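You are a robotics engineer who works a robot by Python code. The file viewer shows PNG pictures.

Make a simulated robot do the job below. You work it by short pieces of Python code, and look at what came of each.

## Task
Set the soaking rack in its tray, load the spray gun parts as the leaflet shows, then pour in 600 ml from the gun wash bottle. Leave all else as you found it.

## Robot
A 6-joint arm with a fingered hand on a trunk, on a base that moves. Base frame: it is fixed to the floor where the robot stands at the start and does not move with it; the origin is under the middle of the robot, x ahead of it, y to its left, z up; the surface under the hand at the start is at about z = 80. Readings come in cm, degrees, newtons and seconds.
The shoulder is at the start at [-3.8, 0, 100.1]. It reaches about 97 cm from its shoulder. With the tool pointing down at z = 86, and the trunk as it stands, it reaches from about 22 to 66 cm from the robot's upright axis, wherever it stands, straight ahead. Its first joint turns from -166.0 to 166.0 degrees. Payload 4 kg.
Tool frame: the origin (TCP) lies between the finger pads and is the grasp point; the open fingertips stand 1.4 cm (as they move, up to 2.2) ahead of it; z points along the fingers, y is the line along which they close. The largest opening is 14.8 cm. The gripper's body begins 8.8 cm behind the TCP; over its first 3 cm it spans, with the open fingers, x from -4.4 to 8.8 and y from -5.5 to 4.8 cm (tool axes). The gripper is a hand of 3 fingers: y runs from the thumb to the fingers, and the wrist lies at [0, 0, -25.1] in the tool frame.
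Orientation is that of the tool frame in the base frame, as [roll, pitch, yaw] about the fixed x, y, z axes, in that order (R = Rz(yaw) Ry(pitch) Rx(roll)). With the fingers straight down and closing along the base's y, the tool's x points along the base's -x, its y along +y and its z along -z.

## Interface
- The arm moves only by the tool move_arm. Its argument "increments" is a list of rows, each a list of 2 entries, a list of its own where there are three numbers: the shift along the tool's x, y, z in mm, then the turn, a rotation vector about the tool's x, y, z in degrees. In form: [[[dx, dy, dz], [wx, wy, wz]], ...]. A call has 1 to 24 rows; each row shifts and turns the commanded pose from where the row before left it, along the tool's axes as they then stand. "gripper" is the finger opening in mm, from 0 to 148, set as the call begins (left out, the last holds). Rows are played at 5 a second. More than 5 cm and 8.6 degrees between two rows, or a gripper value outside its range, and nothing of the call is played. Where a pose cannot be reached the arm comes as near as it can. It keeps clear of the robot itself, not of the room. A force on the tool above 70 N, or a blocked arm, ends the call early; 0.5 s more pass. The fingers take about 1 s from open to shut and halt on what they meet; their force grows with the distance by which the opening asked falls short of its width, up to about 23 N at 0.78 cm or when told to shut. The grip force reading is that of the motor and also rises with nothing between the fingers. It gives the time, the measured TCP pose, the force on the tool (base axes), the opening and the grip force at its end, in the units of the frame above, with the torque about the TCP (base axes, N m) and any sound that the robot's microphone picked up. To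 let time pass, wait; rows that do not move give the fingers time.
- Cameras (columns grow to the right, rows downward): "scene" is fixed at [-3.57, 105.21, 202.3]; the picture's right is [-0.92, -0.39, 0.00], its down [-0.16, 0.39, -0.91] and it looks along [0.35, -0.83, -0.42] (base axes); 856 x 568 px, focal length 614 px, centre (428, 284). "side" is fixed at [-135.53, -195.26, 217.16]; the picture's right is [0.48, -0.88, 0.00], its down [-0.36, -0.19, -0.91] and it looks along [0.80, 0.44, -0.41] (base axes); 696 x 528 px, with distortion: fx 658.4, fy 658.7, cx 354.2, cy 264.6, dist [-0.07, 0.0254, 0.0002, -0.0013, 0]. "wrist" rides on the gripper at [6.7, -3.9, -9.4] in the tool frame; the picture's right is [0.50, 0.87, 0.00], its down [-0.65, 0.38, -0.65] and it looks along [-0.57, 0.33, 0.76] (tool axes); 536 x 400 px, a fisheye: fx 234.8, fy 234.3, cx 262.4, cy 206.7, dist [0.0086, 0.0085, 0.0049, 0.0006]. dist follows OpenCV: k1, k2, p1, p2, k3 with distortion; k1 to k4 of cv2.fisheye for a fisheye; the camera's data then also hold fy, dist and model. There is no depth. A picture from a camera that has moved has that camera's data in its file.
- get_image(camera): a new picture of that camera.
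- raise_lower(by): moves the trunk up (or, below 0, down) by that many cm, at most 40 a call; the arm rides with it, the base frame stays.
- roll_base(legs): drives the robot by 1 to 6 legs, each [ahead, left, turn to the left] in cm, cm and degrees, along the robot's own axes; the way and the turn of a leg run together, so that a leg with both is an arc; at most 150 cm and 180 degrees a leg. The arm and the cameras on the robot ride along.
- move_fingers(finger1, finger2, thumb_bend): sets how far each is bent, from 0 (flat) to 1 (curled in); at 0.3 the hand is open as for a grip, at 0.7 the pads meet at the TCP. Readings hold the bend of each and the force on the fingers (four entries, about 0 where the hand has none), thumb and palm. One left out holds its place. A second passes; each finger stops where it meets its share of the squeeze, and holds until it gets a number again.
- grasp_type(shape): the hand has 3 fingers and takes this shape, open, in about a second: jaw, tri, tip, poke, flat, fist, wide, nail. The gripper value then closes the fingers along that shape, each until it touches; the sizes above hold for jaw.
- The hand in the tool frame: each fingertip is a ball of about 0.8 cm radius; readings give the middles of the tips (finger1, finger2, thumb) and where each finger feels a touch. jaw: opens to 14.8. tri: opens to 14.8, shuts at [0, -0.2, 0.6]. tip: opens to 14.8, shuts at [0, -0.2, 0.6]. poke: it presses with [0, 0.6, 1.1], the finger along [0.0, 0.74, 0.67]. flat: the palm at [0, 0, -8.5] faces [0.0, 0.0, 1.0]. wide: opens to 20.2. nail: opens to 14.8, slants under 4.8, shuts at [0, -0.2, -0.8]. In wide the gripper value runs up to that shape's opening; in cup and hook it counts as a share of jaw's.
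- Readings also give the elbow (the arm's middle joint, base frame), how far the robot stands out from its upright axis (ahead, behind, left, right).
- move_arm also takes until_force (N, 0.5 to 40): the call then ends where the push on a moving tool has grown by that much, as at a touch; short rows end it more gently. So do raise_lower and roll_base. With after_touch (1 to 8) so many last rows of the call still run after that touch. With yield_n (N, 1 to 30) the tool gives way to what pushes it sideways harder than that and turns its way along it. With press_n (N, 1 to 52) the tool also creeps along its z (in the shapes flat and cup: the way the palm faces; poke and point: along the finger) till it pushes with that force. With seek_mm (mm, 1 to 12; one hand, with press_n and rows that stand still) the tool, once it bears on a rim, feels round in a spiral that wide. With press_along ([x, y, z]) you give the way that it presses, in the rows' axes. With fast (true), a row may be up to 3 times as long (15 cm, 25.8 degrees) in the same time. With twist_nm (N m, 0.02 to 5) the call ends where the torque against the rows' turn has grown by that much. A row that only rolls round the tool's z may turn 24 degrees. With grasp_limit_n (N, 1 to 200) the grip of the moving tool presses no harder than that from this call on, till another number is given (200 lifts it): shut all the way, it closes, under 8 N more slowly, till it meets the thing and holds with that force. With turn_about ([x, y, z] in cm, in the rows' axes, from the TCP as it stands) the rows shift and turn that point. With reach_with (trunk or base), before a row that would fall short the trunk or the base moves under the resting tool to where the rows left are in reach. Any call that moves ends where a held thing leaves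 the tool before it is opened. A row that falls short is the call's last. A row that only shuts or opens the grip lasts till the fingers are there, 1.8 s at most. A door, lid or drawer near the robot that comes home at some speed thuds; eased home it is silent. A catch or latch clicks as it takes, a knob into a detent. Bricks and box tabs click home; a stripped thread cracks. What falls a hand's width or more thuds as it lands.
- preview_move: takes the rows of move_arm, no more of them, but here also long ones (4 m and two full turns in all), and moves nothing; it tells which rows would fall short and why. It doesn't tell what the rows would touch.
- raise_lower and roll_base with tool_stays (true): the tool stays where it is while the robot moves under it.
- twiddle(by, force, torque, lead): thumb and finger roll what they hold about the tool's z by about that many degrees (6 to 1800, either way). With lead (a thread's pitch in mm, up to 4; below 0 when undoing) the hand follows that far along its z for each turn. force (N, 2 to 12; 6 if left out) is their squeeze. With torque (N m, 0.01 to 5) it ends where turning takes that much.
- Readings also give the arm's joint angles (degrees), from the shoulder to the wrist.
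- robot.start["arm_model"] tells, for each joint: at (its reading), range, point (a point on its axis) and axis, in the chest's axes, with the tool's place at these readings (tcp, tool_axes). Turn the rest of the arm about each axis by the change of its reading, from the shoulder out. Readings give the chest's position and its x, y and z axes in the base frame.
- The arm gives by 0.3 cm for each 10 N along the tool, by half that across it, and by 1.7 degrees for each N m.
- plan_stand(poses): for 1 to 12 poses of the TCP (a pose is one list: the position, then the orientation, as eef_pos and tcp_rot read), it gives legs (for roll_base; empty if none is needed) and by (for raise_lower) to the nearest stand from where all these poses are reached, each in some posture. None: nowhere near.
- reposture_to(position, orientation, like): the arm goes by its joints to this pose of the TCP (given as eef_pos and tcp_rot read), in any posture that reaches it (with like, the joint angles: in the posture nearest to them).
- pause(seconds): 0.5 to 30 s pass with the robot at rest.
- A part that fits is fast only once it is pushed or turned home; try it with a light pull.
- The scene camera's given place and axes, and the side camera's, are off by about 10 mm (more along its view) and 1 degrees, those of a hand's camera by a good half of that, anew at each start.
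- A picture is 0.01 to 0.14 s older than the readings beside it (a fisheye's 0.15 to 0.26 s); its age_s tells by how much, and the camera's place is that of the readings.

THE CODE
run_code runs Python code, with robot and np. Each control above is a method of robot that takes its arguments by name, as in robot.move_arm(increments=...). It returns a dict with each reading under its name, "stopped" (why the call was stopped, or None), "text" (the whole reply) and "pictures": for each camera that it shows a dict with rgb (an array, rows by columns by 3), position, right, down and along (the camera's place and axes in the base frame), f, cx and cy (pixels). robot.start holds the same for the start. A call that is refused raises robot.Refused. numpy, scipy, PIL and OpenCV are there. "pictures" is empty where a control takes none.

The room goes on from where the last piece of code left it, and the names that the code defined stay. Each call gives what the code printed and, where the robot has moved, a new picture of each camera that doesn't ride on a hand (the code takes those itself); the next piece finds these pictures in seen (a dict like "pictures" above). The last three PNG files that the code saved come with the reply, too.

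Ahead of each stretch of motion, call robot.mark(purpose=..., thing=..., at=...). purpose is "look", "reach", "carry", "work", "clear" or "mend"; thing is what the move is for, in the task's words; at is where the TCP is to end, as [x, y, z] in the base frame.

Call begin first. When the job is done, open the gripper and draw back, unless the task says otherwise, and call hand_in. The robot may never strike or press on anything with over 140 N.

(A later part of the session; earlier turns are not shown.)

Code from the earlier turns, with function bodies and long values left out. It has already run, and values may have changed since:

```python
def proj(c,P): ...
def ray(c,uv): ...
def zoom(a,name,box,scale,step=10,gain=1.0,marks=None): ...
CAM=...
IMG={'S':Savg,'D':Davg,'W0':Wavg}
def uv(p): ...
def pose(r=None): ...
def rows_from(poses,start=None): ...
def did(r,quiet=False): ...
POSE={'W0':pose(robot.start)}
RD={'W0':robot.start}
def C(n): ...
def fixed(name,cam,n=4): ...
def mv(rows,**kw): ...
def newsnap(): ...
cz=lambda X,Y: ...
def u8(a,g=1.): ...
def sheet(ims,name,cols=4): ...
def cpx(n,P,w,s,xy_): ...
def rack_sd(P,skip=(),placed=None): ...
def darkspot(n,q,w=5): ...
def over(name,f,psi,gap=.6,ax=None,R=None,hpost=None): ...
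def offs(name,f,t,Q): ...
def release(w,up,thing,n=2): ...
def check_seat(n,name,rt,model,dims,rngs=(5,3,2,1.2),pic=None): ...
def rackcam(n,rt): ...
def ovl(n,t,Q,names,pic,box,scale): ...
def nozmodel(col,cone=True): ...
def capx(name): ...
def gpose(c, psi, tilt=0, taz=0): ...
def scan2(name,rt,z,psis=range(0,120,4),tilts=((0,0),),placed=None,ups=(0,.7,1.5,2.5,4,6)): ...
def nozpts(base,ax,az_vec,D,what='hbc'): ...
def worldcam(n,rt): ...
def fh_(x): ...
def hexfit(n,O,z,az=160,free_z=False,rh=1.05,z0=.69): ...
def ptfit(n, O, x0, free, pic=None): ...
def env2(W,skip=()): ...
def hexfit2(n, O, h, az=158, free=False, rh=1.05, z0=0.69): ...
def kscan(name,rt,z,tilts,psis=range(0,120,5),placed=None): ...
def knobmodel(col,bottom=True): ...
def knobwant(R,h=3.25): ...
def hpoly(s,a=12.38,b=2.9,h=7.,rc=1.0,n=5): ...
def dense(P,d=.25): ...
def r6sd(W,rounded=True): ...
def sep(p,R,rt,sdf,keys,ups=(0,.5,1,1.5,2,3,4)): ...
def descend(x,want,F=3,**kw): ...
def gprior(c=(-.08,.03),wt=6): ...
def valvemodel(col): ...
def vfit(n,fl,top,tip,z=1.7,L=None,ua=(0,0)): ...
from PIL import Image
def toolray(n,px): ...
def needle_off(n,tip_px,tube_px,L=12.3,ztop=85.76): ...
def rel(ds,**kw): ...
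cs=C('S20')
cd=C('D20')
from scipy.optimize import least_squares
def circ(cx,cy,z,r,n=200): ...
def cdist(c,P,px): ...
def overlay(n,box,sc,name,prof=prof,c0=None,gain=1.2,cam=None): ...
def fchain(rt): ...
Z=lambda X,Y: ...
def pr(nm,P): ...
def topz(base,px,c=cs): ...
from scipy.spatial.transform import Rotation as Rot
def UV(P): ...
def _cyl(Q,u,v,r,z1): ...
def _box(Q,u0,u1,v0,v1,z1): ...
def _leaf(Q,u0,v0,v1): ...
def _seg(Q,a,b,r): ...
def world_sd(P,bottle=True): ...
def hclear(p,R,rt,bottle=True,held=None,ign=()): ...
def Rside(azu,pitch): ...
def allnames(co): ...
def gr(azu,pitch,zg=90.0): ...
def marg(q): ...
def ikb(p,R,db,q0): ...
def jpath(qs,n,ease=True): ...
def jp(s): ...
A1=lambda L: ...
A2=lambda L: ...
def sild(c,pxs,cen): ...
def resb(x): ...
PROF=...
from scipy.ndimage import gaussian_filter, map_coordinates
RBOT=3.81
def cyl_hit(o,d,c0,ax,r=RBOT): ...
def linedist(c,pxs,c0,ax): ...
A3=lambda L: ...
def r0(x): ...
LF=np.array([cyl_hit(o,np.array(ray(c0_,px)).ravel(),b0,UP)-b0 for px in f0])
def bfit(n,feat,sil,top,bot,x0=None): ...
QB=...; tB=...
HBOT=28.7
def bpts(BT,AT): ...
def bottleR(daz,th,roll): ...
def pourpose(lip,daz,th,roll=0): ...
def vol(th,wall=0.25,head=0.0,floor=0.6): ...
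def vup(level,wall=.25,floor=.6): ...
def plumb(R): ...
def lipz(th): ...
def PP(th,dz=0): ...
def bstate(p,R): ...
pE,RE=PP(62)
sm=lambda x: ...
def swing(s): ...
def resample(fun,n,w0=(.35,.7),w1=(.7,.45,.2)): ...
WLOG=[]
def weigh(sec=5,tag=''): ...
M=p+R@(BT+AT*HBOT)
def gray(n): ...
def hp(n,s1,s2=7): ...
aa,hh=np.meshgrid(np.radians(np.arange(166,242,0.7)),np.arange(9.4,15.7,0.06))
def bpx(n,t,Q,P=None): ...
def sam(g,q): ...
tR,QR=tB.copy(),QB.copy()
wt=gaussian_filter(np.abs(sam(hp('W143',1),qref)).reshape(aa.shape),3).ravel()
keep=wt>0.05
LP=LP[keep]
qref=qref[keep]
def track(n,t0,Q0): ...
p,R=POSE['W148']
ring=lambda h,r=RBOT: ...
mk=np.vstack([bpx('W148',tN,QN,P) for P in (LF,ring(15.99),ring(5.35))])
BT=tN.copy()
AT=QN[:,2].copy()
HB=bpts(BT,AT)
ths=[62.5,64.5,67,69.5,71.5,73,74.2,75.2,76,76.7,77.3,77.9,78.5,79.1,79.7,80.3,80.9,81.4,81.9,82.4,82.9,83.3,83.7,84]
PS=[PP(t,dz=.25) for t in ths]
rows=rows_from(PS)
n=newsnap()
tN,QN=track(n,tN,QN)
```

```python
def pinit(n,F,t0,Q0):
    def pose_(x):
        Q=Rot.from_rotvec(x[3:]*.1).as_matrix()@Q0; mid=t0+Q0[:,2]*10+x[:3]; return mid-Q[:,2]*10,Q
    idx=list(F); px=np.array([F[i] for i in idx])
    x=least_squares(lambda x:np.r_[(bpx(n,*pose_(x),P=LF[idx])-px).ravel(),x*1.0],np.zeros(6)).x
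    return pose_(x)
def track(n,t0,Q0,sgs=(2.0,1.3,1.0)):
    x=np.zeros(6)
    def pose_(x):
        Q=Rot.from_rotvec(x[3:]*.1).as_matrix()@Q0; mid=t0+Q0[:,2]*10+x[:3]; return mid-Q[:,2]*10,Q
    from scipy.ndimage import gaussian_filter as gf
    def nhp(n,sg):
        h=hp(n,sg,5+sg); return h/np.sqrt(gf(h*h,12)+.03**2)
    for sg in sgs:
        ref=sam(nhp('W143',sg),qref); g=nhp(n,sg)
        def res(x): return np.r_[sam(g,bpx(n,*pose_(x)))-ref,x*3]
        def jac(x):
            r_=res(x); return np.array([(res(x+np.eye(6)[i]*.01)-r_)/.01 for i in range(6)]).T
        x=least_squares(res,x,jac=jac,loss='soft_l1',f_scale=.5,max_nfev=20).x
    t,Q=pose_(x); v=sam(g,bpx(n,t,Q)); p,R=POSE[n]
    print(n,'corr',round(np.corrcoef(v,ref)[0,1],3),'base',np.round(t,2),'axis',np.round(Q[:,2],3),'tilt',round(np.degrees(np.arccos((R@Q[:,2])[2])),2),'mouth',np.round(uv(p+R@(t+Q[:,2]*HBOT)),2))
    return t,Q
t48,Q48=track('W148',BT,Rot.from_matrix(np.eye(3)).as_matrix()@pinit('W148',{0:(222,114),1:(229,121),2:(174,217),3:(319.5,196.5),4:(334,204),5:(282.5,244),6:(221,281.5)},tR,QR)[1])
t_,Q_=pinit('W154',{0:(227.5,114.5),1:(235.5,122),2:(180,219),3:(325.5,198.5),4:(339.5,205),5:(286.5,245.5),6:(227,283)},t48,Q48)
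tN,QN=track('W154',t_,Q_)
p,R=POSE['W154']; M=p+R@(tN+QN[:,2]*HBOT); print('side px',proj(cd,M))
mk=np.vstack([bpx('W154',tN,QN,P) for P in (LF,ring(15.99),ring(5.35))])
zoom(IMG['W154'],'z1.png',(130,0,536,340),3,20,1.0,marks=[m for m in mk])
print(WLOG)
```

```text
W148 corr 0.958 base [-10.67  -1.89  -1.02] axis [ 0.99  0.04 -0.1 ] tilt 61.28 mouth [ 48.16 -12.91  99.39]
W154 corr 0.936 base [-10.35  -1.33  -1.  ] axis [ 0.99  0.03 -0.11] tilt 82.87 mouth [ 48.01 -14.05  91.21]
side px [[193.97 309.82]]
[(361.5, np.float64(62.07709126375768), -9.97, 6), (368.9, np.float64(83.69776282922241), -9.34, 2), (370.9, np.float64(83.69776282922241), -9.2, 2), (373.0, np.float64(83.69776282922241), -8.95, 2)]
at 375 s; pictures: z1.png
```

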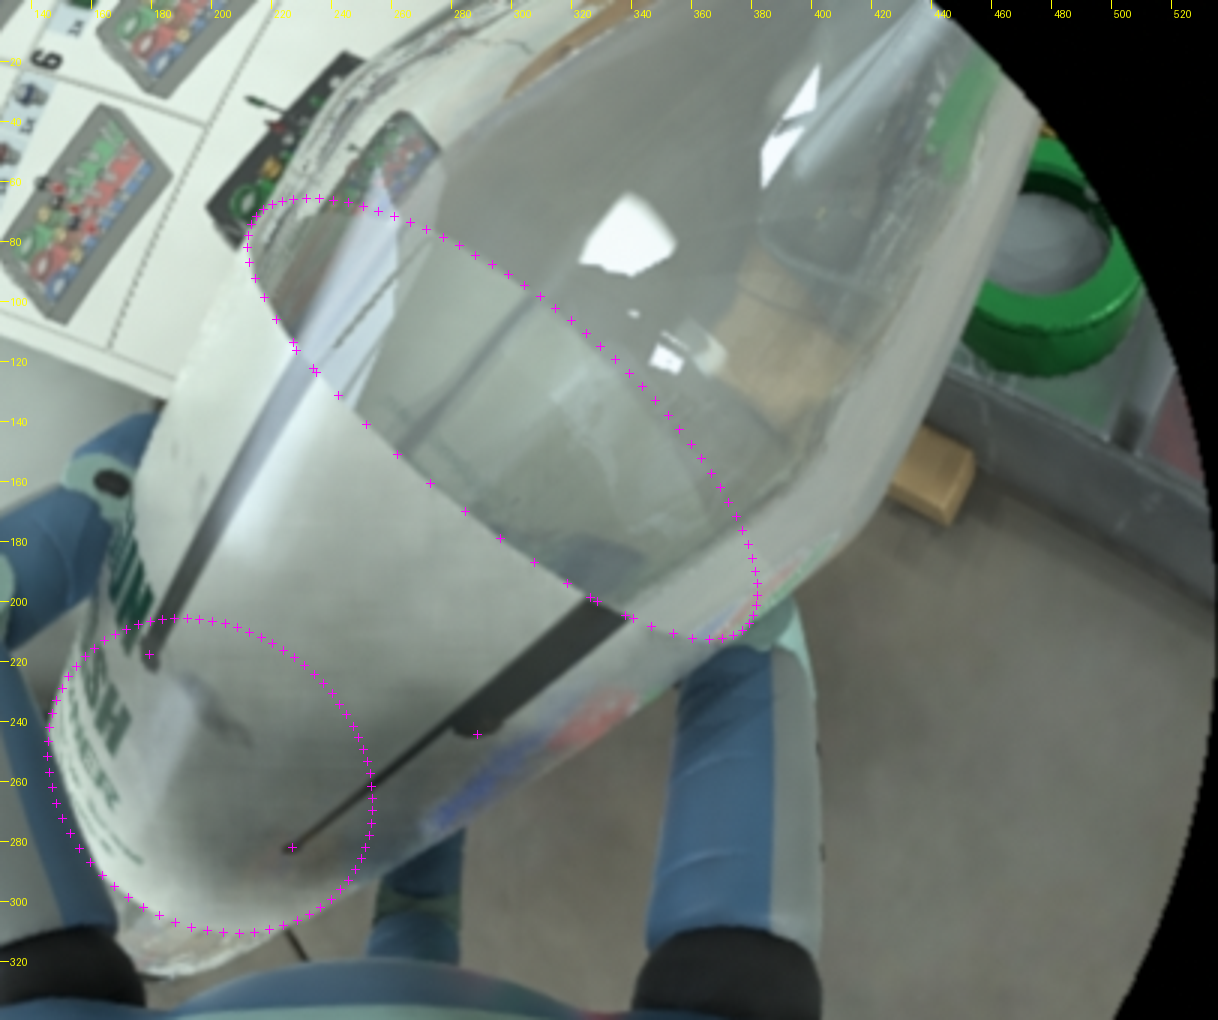

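```python
from scipy.interpolate import PchipInterpolator
_pr=PchipInterpolator(PROF[:,0],PROF[:,1]); _dpr=_pr.derivative()
def surf_hit(o,d,off=0.0,tmax=30):
    ts=np.arange(0,tmax,.005); P=o+ts[:,None]*d; h=np.clip(P[:,2],0,HBOT)
    f_=np.hypot(P[:,0],P[:,1])-(_pr(h)-off); ok=(f_<0)&(P[:,2]>0)&(P[:,2]<HBOT)
    if not ok.any(): return None,None
    X=P[np.argmax(ok)]; e_=np.r_[X[:2]/np.hypot(*X[:2]),0]; n_=e_-np.array([0,0,float(_dpr(X[2]))]); return X,n_/np.linalg.norm(n_)
def refr(d,n_,eta):
    c_=-d@n_; k=1-eta*eta*(1-c_*c_); return eta*d+(eta*c_-np.sqrt(k))*n_
def level(n,t,Q,pxs,wall=.25,c=None):
    c=c or C(n); p,R=POSE[n]; Qw=R@Q; tw=p+R@t; o=Qw.T@(np.array(c['position'])-tw); out=[]
    for px in pxs:
        d=Qw.T@np.array(ray(c,px)).ravel(); X,n_=surf_hit(o,d)
        if X is None: out.append((np.nan,)*3); continue
        X2,_=surf_hit(X,refr(d,n_,1/1.5),wall,3)
        if X2 is None: X2=X
        out.append((X2[2],(Qw@X2)[2],(Qw@X)[2]))
    return np.array(out),np.degrees(np.arccos(Qw[2,2]))
def vlevel(th,L,wall=.25,floor=.6):
    hs=np.arange(floor,HBOT,0.05)+.025; r=np.minimum(_pr(hs),np.where(hs>25,1.13,9))-wall; t=np.radians(th)
    x=np.clip((hs*np.cos(t)-L)/np.sin(t)/r,-1,1); return (r*r*(np.arccos(x)-x*np.sqrt(1-x*x))).sum()*.05
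A4=lambda L:[(130+X/3-.5,Y/3-.5) for X,Y in L]
o_,th=level('W148',t48,Q48,A4([(345,408),(420,402),(520,387),(600,370),(650,352),(760,287),(870,215),(960,150)])); print(np.round(o_,2),th)
print([round(vlevel(th,L)) for L in o_[:,1]])
zoom(IMG['W154'],'z1.png',(190,0,480,220),4,20,1.0)
zoom(IMG['W153'],'z2.png',(190,0,480,220),4,20,1.0)
zoom(IMG['S26'],'z3.png',(360,405,470,480),10,10,1.4)
```

```text
[[15.94 10.36 10.56]
 [16.42 10.38 10.57]
 [17.   10.39 10.57]
 [17.45 10.37 10.56]
 [17.77 10.39 10.57]
 [18.6  10.49 10.66]
 [19.58 10.51 10.68]
 [20.71 10.43 10.58]] 61.279412206549324
[751, 752, 752, 752, 752, 756, 757, 754]
at 375 s; pictures: z1.png, z2.png, z3.png
```

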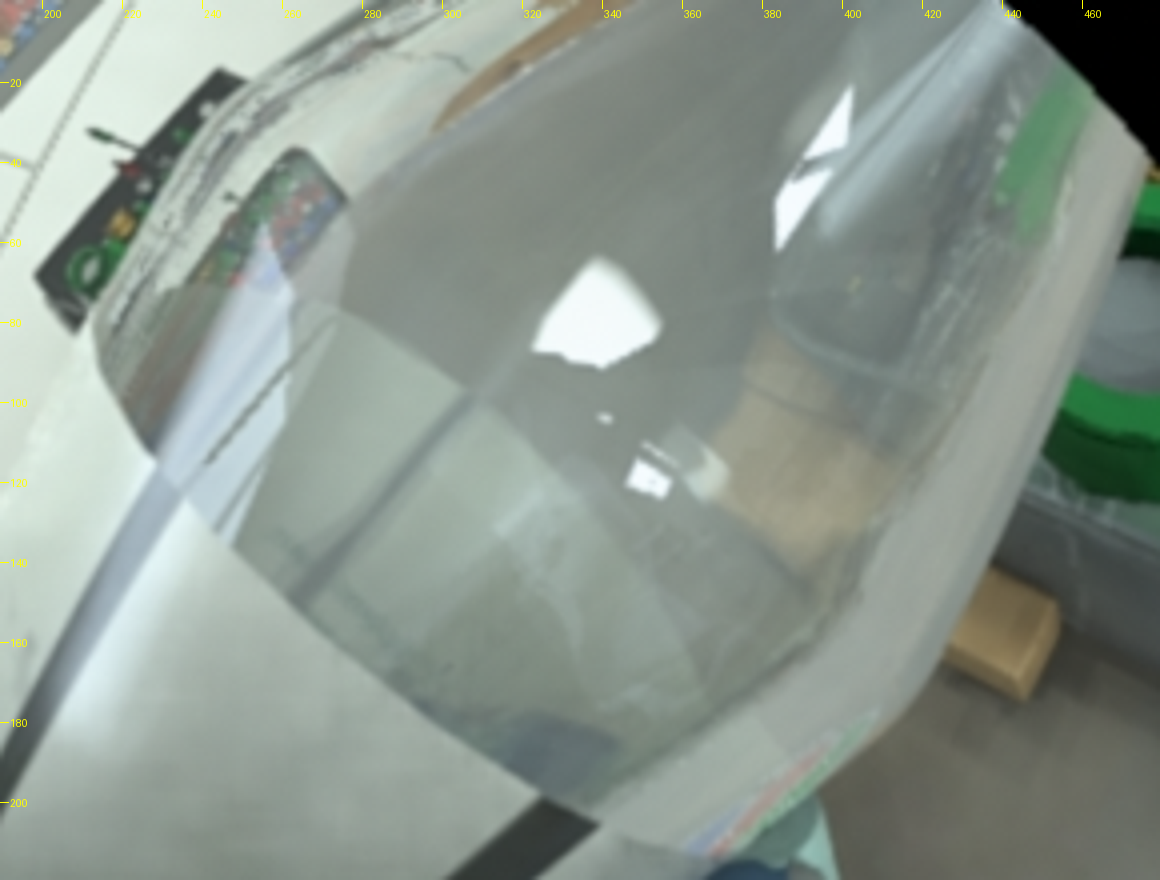

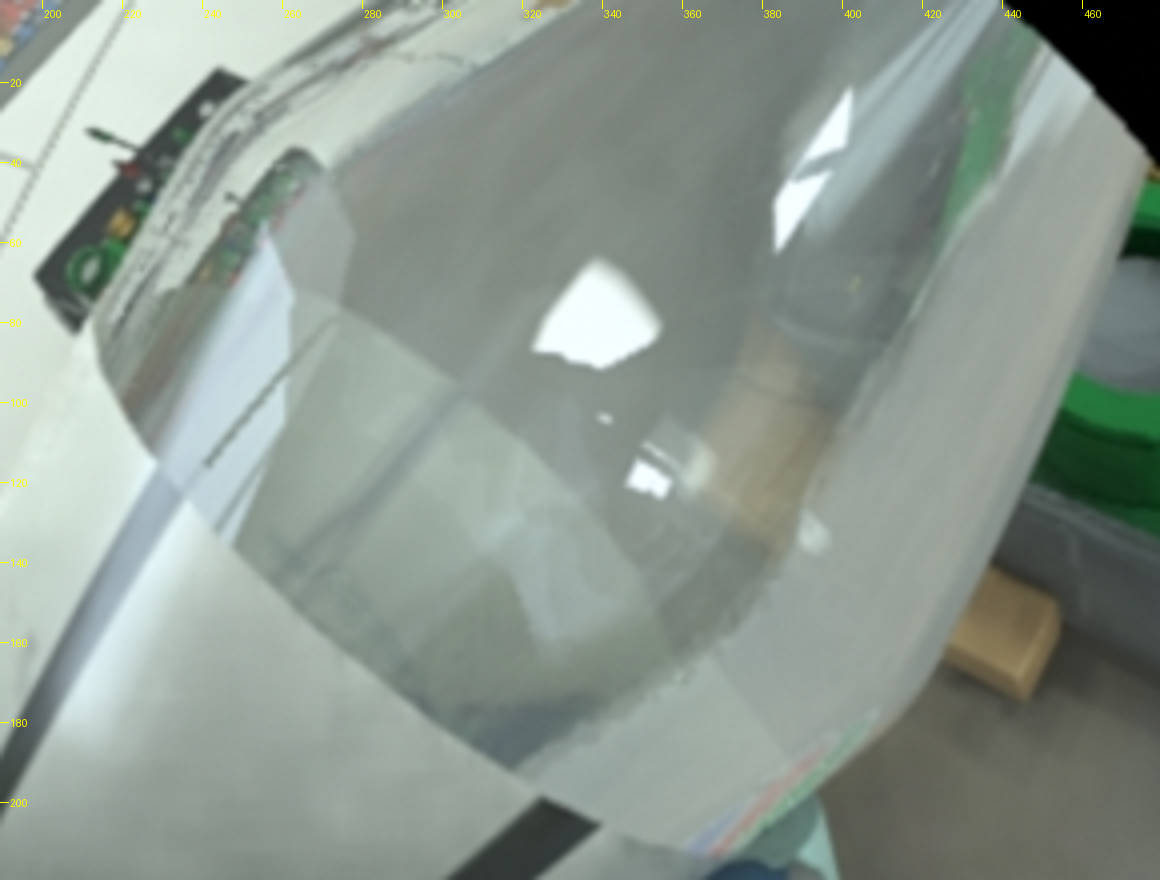

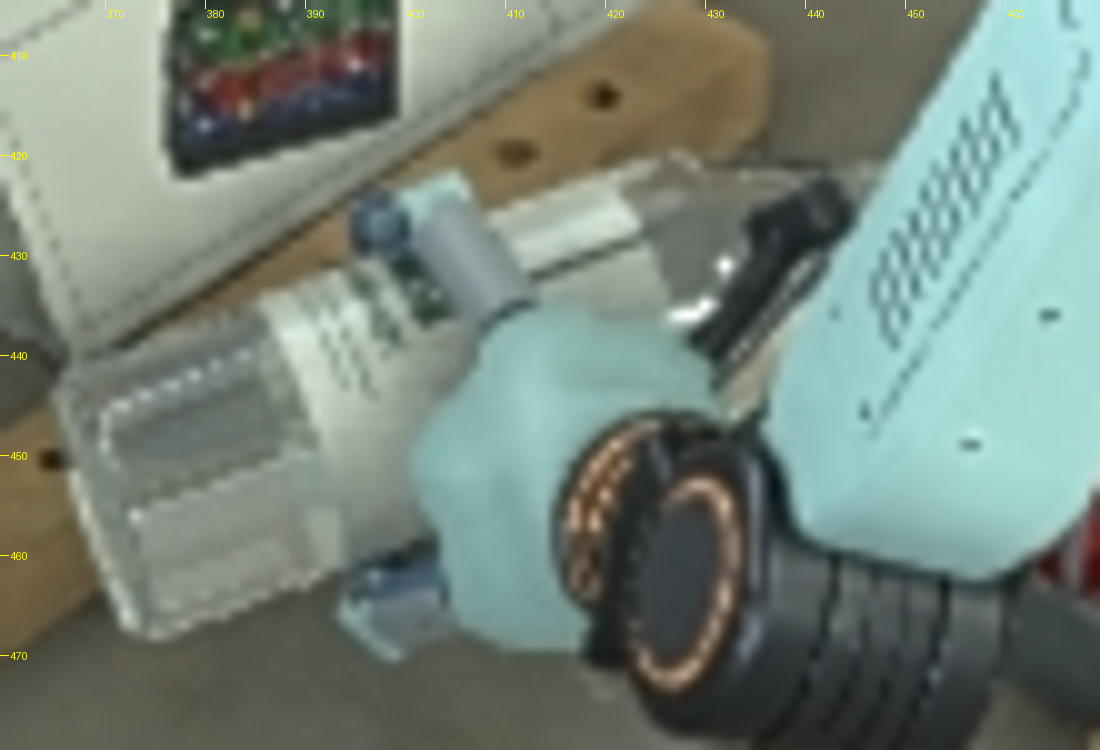

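```python
A5=lambda L:[(190+X/4-.5,Y/4-.5) for X,Y in L]
for n,L in (('W153',[(520,770),(600,720),(700,650),(760,590),(800,500),(835,420),(900,320),(950,230)]),('W154',[(590,803),(660,752),(750,682),(820,612),(880,520),(930,430),(990,320)])):
    o_,th=level(n,tN,QN,A5(L)); print(n,np.round(o_[:,0],1),np.round(o_[:,1],2),round(th,2),[round(vlevel(th,L_)) for L_ in o_[:,1]])
    print(' lip level',round(HBOT*np.cos(np.radians(th))-.88*np.sin(np.radians(th)),2), RD[n].get('clock') if isinstance(RD[n],dict) else None)
```

```text
W153 [15.9 16.5 17.2 17.7 18.2 18.6 19.3 19.9] [3.56 3.53 3.5  3.52 3.7  3.81 3.8  3.72] 82.97 [704, 700, 697, 699, 719, 731, 730, 722]
 lip level 2.64 366.4
W154 [16.  16.6 17.3 17.8 18.4 19.  19.7] [3.1  3.11 3.13 3.15 3.25 3.33 3.28] 82.87 [642, 644, 646, 649, 663, 673, 667]
 lip level 2.69 373.0
at 375 s; pictures: none, as the robot has not moved
```

```python
BT=tN.copy(); AT=QN[:,2].copy(); HB=bpts(BT,AT)
p0,R0=pose(); th0=bstate(p0,R0)[1]
# continue from the present pose without a jump: blend the small offset out over the first rows
pa,Ra=PP(th0,dz=.25); dp=p0-pa; dR=Rot.from_matrix(R0@Ra.T).as_rotvec(); print(np.round(dp,2),np.round(np.degrees(dR),2))
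def PPc(th,k): 
    p,R=PP(th,dz=.25); return p+dp*k,Rot.from_rotvec(dR*k).as_matrix()@R
ths=np.r_[np.linspace(th0,88.3,25)[1:],np.linspace(88.3,92,21)[1:]]
PS=[PPc(t,max(0,1-(i+1)/24)) for i,t in enumerate(ths)]
print([hclear(p,R,5.5,False,HB)[0] for p,R in PS[::8]+PS[-1:]])
rowsA=rows_from(PS[:24]); rowsB=rows_from(PS[24:],start=PS[23])
robot.mark(purpose='work',thing='gun wash bottle (pour 600 ml into the tray)',at=[float(x) for x in PS[-1][0]])
r=mv(rowsA)
if r['stopped'] is None:
    r=mv(rowsB)
fixed('D27','side',n=1)
r=weigh(2,'92'); n=newsnap(); print(n)
Image.fromarray(u8(IMG[n])).resize((1072,800),Image.LANCZOS).save('w.png')
zoom(IMG['D27'],'z1.png',(140,275,245,375),8,10,1.1)
zoom(IMG[n],'z2.png',(190,0,536,260),4,20,1.0)
```

```text
[-0.29 -0.1  -0.19] [-0.   -0.   -0.06]
[(1.77, 'handle-7', 'held'), (1.79, 'handle-7', 'held'), (1.85, 'handle-7', 'held'), (1.91, 'handle-7', 'held'), (1.87, 'handle-7', 'held'), (1.92, 'handle-7', 'held'), (1.94, 'handle-7', 'held')]
t 379.8 pos [ 54.47 -17.61  87.88] uv [57.21  2.08] psi 245.2 zax [0.711, -0.562, -0.423] F [-0.2, 0.2, -8.3] T [-0.02, -0.13, 0.0] w 6.39 gf 23.2 ff [23.1, 17.0, 0.0, 0.0, 32.6, 0.0] q [-20.5, 25.8, 0.0, 117.7, 71.7, -57.4, 151.5] STOP: None
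   > touch: [[3.2, 2.57, -1.88], [-3.37, 2.39, -1.12], [0.08, -4.66, -0.35]]
   > joints allow a turn about the tool's z of: [20.0, -320.0]
   > stops so far: 1
t 384.3 pos [ 54.45 -17.56  88.74] uv [57.17  2.12] psi 244.5 zax [0.733, -0.544, -0.409] F [0.3, -0.2, -6.7] T [0.0, -0.1, -0.01] w 6.41 gf 22.5 ff [22.2, 16.8, 0.0, 0.0, 33.3, 0.0] q [-20.3, 24.5, 0.0, 119.2, 69.2, -57.4, 156.4] STOP: None
   > touch: [[3.23, 2.58, -1.88], [-3.37, 2.43, -1.16], [0.02, -4.76, -0.34]]
   > joints allow a turn about the tool's z of: [10.0, -320.0]
   > stops so far: 1
92 t 386.4 tilt 92.67 mean F [-0.02, -0.08, -6.09] T [-0.02, -0.08, -0.01] mouth [ 48.01 -13.92  89.65] ff [22.0, 16.8, 0.1, 0.0, 33.4, 0.1] touch [[3.2, 2.6, -1.89], [-3.37, 2.43, -1.14], [0.01, -4.62, -0.3]]
W158
at 387 s; pictures: scene, side, w.png, z1.png, z2.png
```

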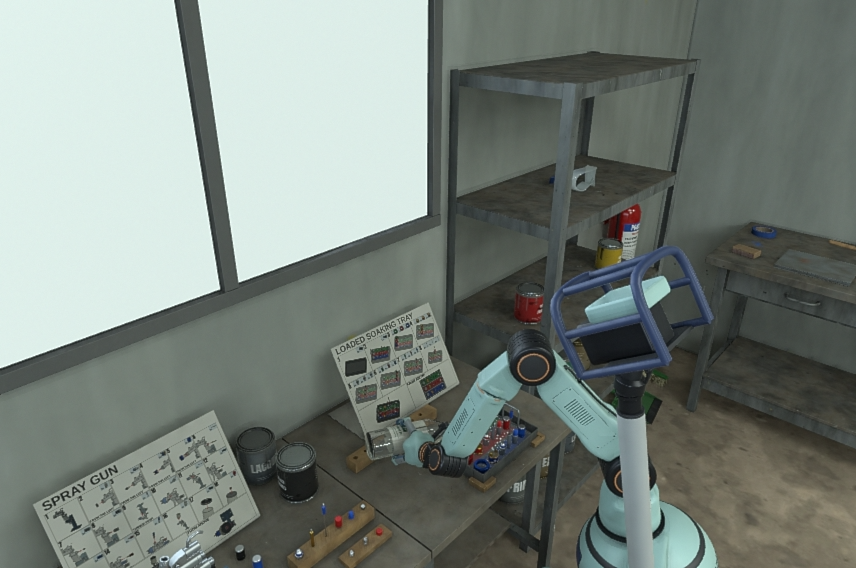

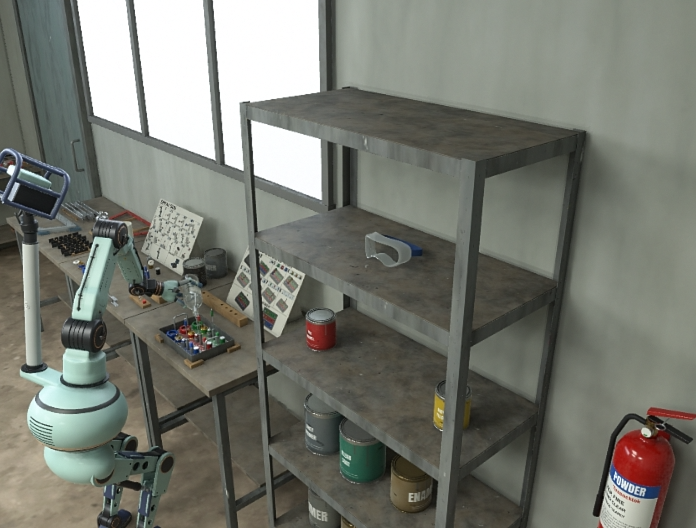

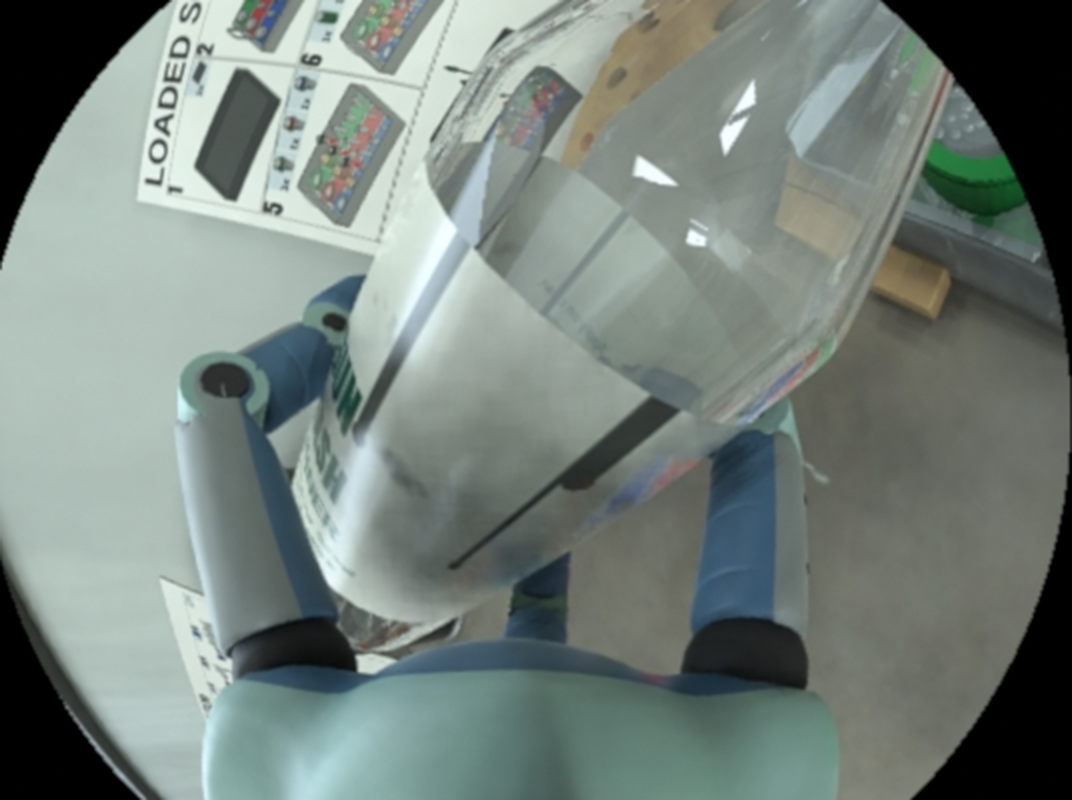

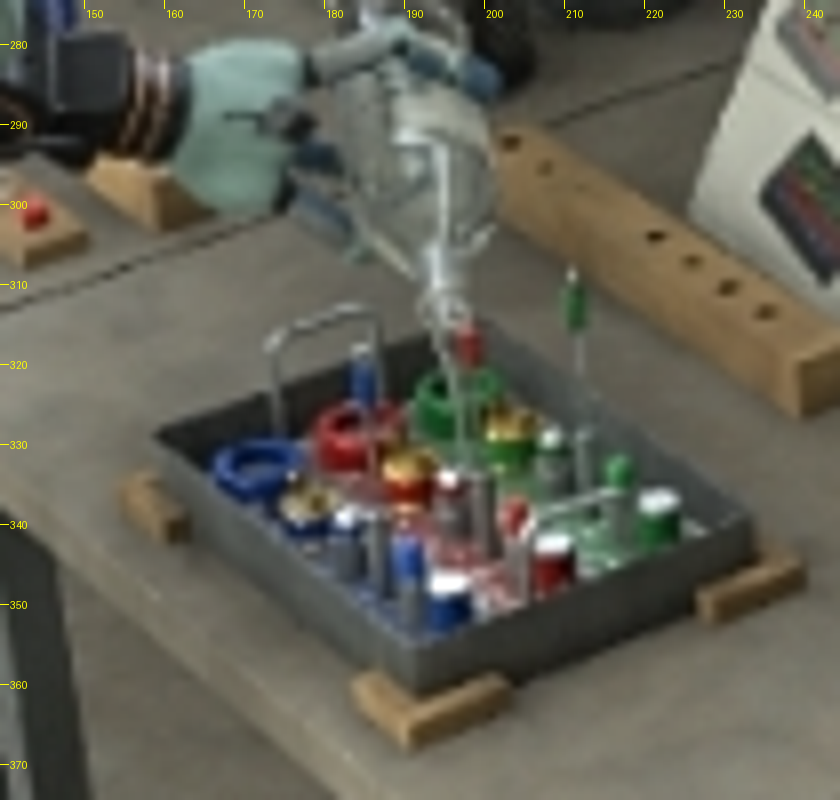

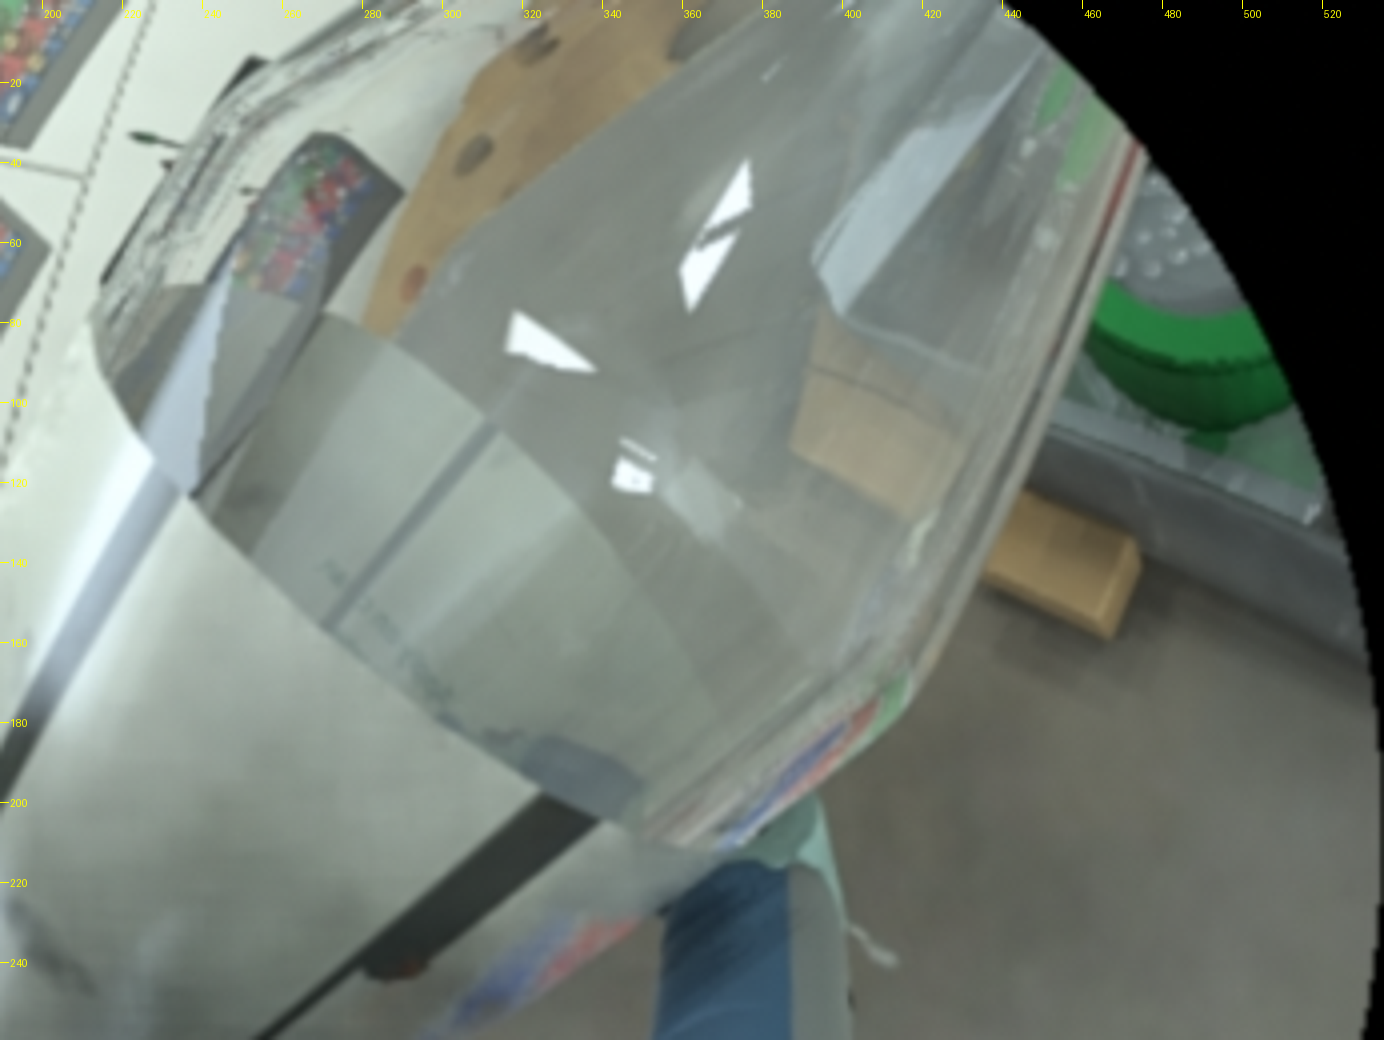

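```python
def level_far(n,t,Q,pxs,wall=.25):
    c=C(n); p,R=POSE[n]; Qw=R@Q; tw=p+R@t; o=Qw.T@(np.array(c['position'])-tw); out=[]
    for px in pxs:
        d=Qw.T@np.array(ray(c,px)).ravel(); X,n_=surf_hit(o,d); d1=refr(d,n_,1/1.5); X2,n2=surf_hit(X,d1,wall,3); d2=refr(d1,n2,1.5)
        ts=np.arange(.05,20,.005); P=X2+ts[:,None]*d2; f_=np.hypot(P[:,0],P[:,1])-(_pr(np.clip(P[:,2],0,HBOT))-wall); X3=P[np.argmax(f_>0)]
        out.append((X3[2],(Qw@X3)[2]))
    return np.array(out),np.degrees(np.arccos(Qw[2,2]))
for k in range(3): r=weigh(2,'92')
n=newsnap(); print(n); fixed('D28','side',n=1); fixed('S28','scene',n=1)
t58,Q58=track('W158',tN,QN)
o_,th=level_far('W158',t58,Q58,A5([(252,555),(320,450),(398,338),(470,235),(560,160),(700,65)])); print(np.round(o_,2).tolist(),round(th,2),[round(vlevel(th,L_)) for L_ in o_[:,1]])
zoom(IMG[n],'z2.png',(190,0,536,260),4,20,1.0)
zoom(IMG['D28'],'z1.png',(140,275,245,375),8,10,1.1)
```

```text
92 t 390.8 tilt 92.67 mean F [-0.01, 0.1, -5.32] T [-0.02, -0.09, 0.02] mouth [ 48.   -13.92  89.66] ff [21.8, 16.8, 0.0, 0.0, 33.5, 0.1] touch [[3.24, 2.59, -1.87], [-3.42, 2.34, -1.16], [0.06, -4.72, -0.3]]
92 t 392.9 tilt 92.67 mean F [-0.04, 0.05, -5.37] T [-0.01, -0.11, 0.02] mouth [ 48.   -13.92  89.66] ff [21.9, 16.7, 0.0, 0.1, 33.6, 0.1] touch [[3.09, 2.44, -1.86], [-3.38, 2.35, -1.18], [0.01, -4.65, -0.34]]
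92 t 395.0 tilt 92.67 mean F [-0.01, -0.03, -5.32] T [-0.01, -0.09, 0.0] mouth [ 48.   -13.92  89.66] ff [21.9, 16.7, 0.0, 0.0, 33.6, 0.0] touch [[3.16, 2.47, -1.87], [-3.4, 2.41, -1.19], [0.05, -4.66, -0.27]]
W159
W158 corr 0.236 base [-10.7   -2.31  -1.63] axis [ 0.99  0.12 -0.05] tilt 98.98 mouth [ 48.59 -13.56  87.69]
[[13.2, -2.23], [14.95, -2.26], [16.65, -2.3], [18.14, -2.19], [19.4, -2.27], [20.97, -2.24]] 98.98 [340, 337, 331, 347, 335, 339]
at 395 s; pictures: scene, side, z2.png, z1.png
```

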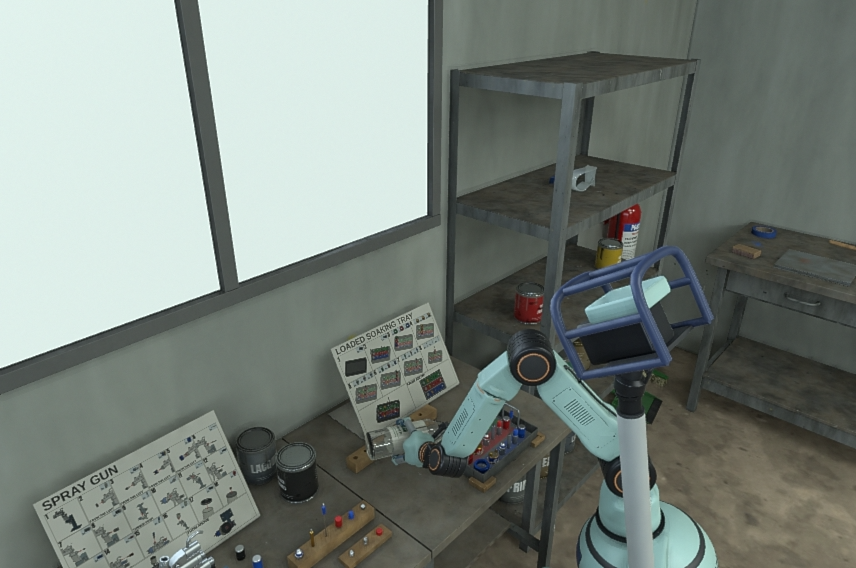

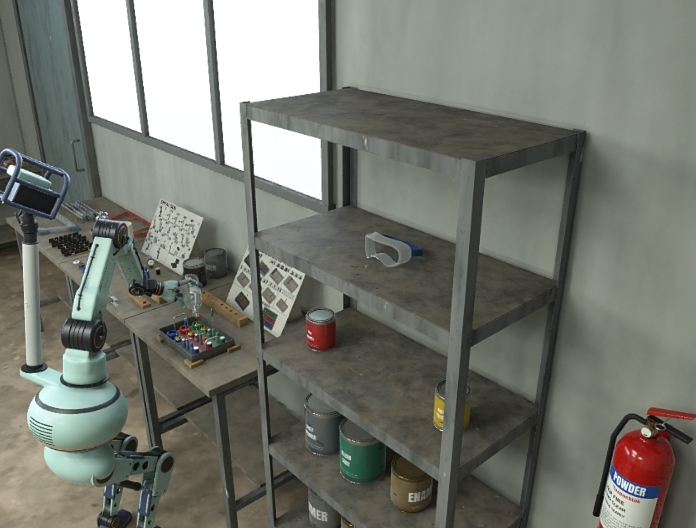

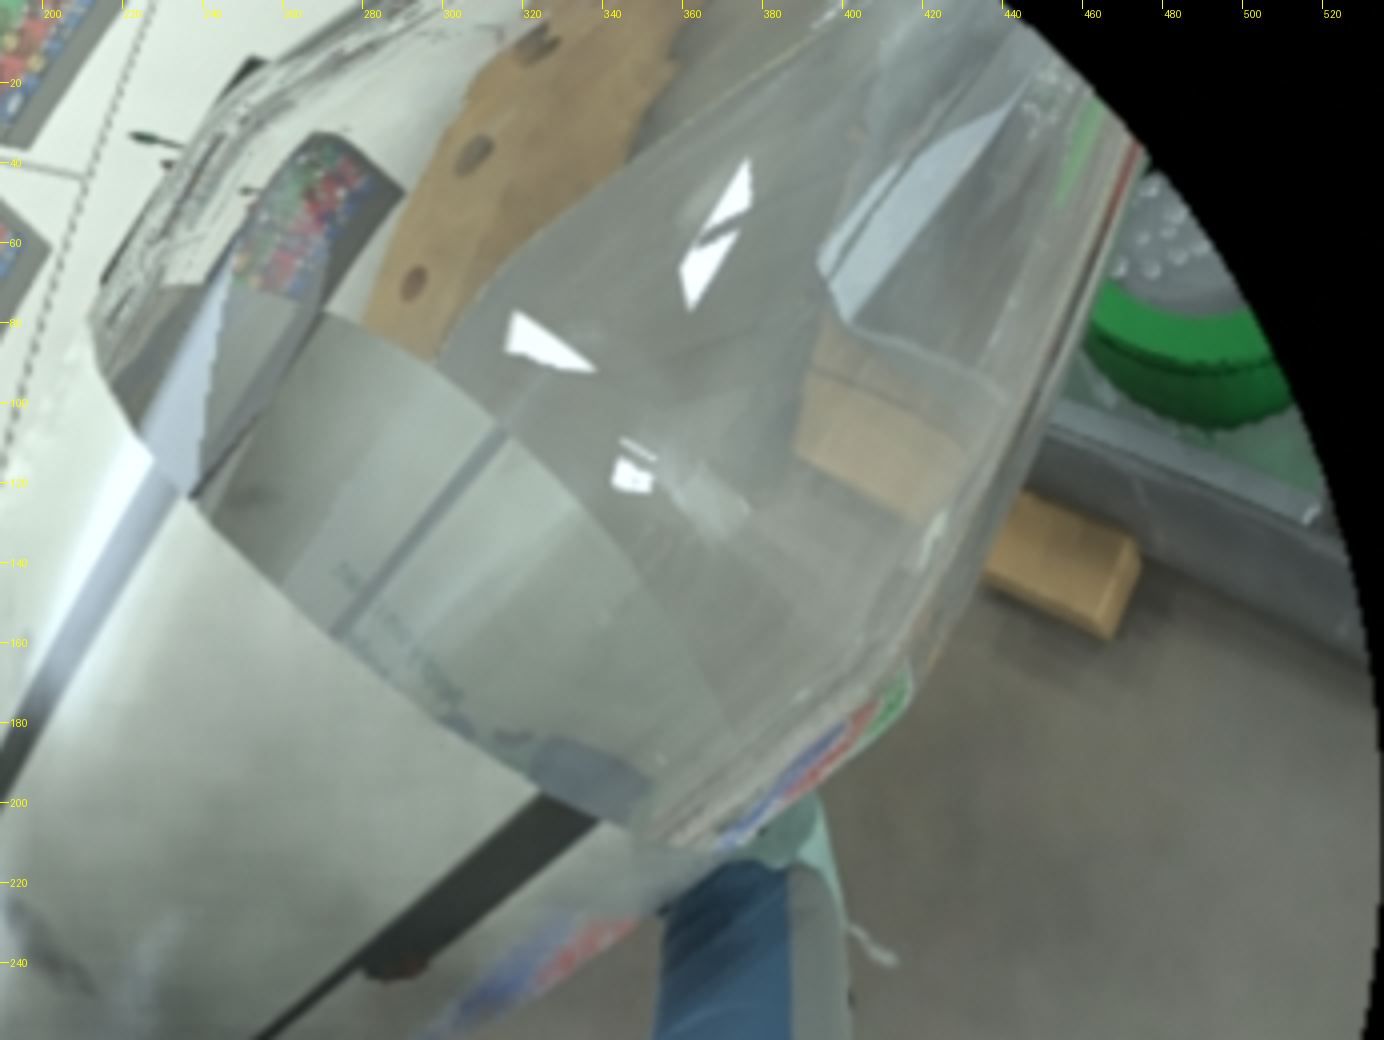

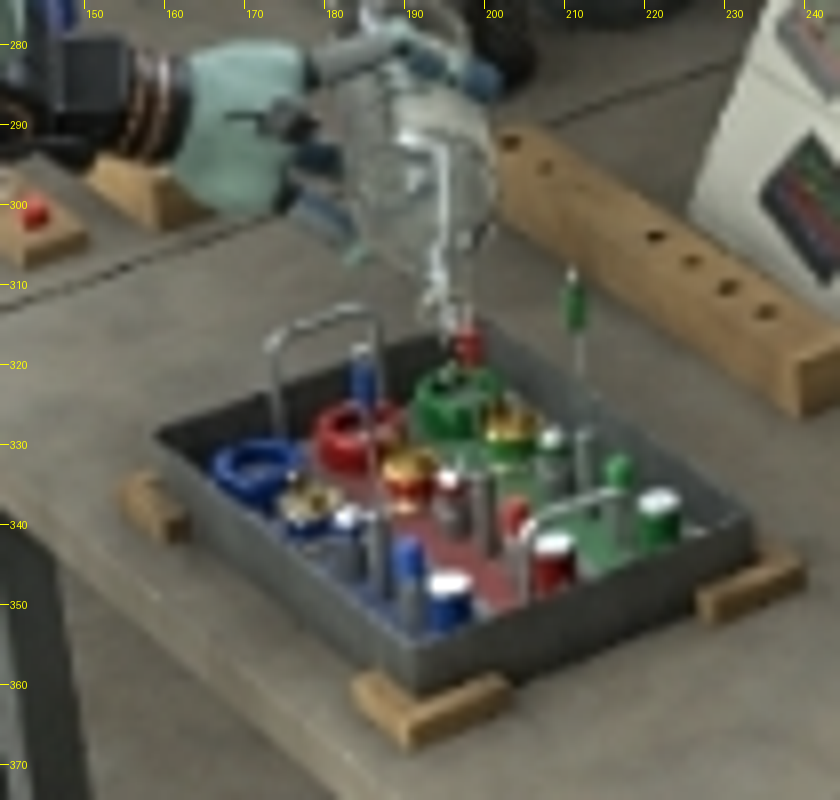

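```python
print(np.round(bpx('W159',tN,QN,P=LF),1).tolist()); print(A5([(155,457),(188,497),(541,793),(600,820),(392,980)]))
for n,L in (('W158',[(252,555),(320,450),(398,338),(470,235),(560,160),(700,65)]),('W159',[(282,585),(360,470),(437,362),(505,262),(600,185),(700,112),(800,42)])):
  for w in (.2,.25,.3):
    o_,th=level_far(n,tN,QN,A5(L),w); print(n,w,np.round(o_,2).tolist(),round(th,2),[round(vlevel(th,L_,w)) for L_ in o_[:,1]],'V0',round(vup(20.1,w)),'lip',round(HBOT*np.cos(np.radians(th))-(1.13-w)*np.sin(np.radians(th)),2))
zoom(IMG['S28'],'z3.png',(360,405,470,480),10,10,1.4)
zoom(IMG['W154'],'z1.png',(190,0,536,260),4,20,1.0)
```

```text
[[236.0, 127.8], [242.9, 135.9], [183.9, 227.7], [335.3, 212.5], [349.1, 219.0], [295.4, 255.9], [231.7, 290.9]]
[(228.25, 113.75), (236.5, 123.75), (324.75, 197.75), (339.5, 204.5), (287.5, 244.5)]
W158 0.2 [[12.75, -1.05], [14.52, -1.06], [16.24, -1.09], [17.72, -1.06], [19.0, -1.21], [20.64, -1.28]] 92.67 [340, 338, 332, 338, 314, 302] V0 773 lip -2.27
W158 0.25 [[12.79, -1.01], [14.55, -1.01], [16.25, -1.05], [17.72, -1.01], [18.99, -1.16], [20.62, -1.24]] 92.67 [335, 333, 327, 334, 310, 297] V0 752 lip -2.22
W158 0.3 [[12.83, -0.96], [14.58, -0.97], [16.27, -1.01], [17.72, -0.96], [18.99, -1.12], [20.6, -1.2]] 92.67 [330, 329, 323, 330, 306, 293] V0 730 lip -2.17
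W159 0.2 [[12.48, -1.65], [14.5, -1.66], [16.22, -1.68], [17.67, -1.61], [19.05, -1.75], [20.3, -1.7], [21.47, -1.7]] 92.67 [245, 243, 240, 251, 230, 237, 237] V0 773 lip -2.27
W159 0.25 [[12.52, -1.61], [14.53, -1.62], [16.23, -1.65], [17.67, -1.57], [19.04, -1.71], [20.28, -1.67], [21.44, -1.66]] 92.67 [241, 239, 236, 247, 227, 232, 233] V0 752 lip -2.22
W159 0.3 [[12.56, -1.57], [14.56, -1.58], [16.24, -1.6], [17.67, -1.53], [19.03, -1.67], [20.26, -1.63], [21.42, -1.63]] 92.67 [237, 236, 232, 244, 223, 228, 228] V0 730 lip -2.17
at 395 s; pictures: z3.png, z1.png
```

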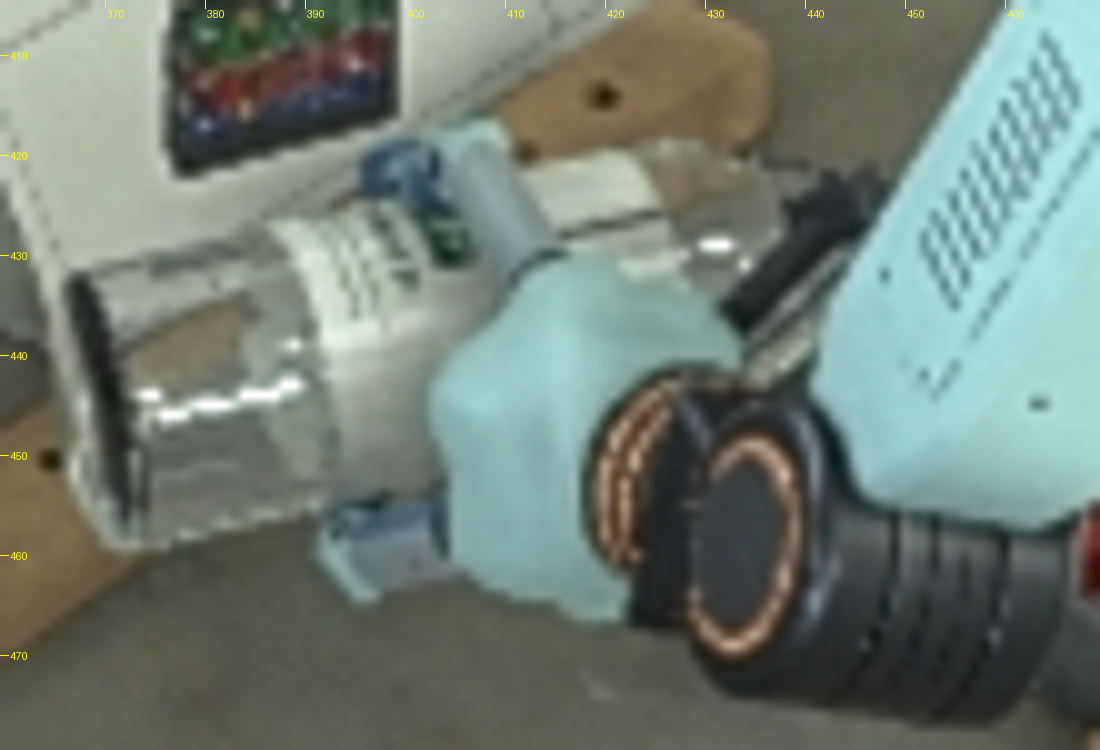

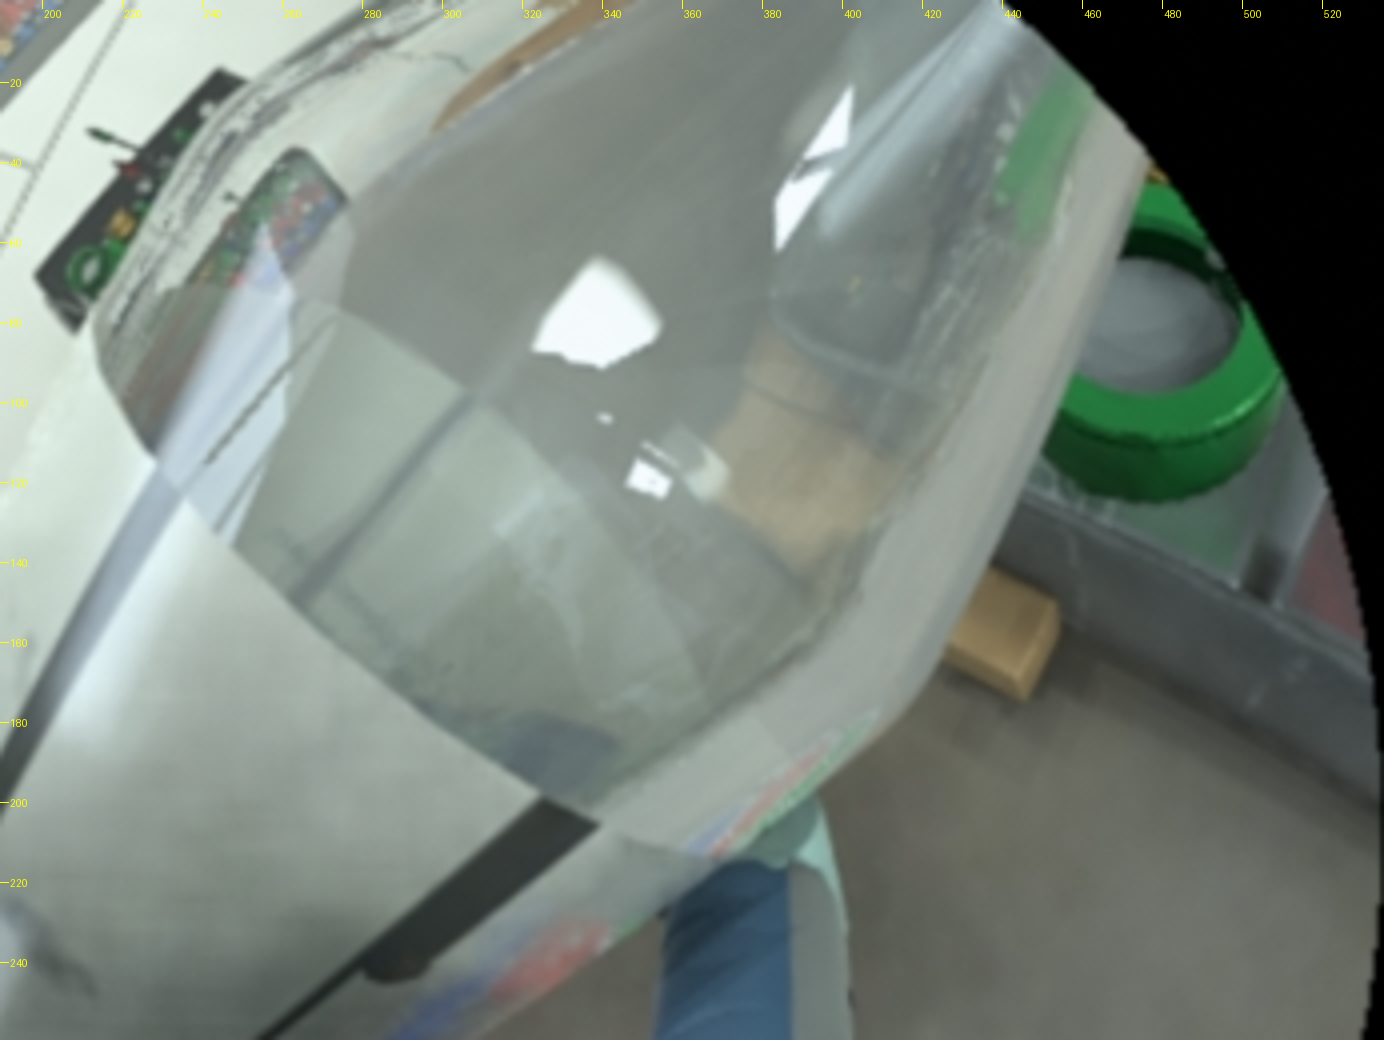

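```python
for n in ('W133','W137','W140','W143','W145','W148','W153','W154','W158','W159'):
    p,R=POSE[n]; c=CAM[n]; print(n,np.round(R.T@(np.array(c['position'])-p),2),np.round(R.T@np.array(c['along']),4),np.round(R.T@np.array(c['right']),4))
```

```text
W133 [ 6.81 -4.   -9.38] [-0.57  0.33  0.76] [0.5  0.87 0.  ]
W137 [ 6.72 -3.9  -9.47] [-0.56  0.33  0.76] [ 0.5   0.87 -0.  ]
W140 [ 6.8  -3.86 -9.42] [-0.57  0.32  0.76] [0.5  0.87 0.  ]
W143 [ 6.7  -3.82 -9.26] [-0.57  0.33  0.76] [ 0.5   0.87 -0.  ]
W145 [ 6.6  -4.13 -9.45] [-0.57  0.33  0.76] [ 0.5   0.87 -0.  ]
W148 [ 6.53 -3.82 -9.49] [-0.57  0.33  0.75] [0.5  0.87 0.  ]
W153 [ 6.75 -3.64 -9.58] [-0.57  0.33  0.76] [0.5  0.87 0.  ]
W154 [ 6.76 -3.64 -9.58] [-0.57  0.33  0.76] [0.5  0.87 0.  ]
W158 [ 6.83 -3.9  -9.31] [-0.56  0.33  0.76] [0.5  0.87 0.  ]
W159 [ 6.83 -3.91 -9.31] [-0.56  0.33  0.76] [ 0.5   0.87 -0.  ]
at 395 s; pictures: none, as the robot has not moved
```

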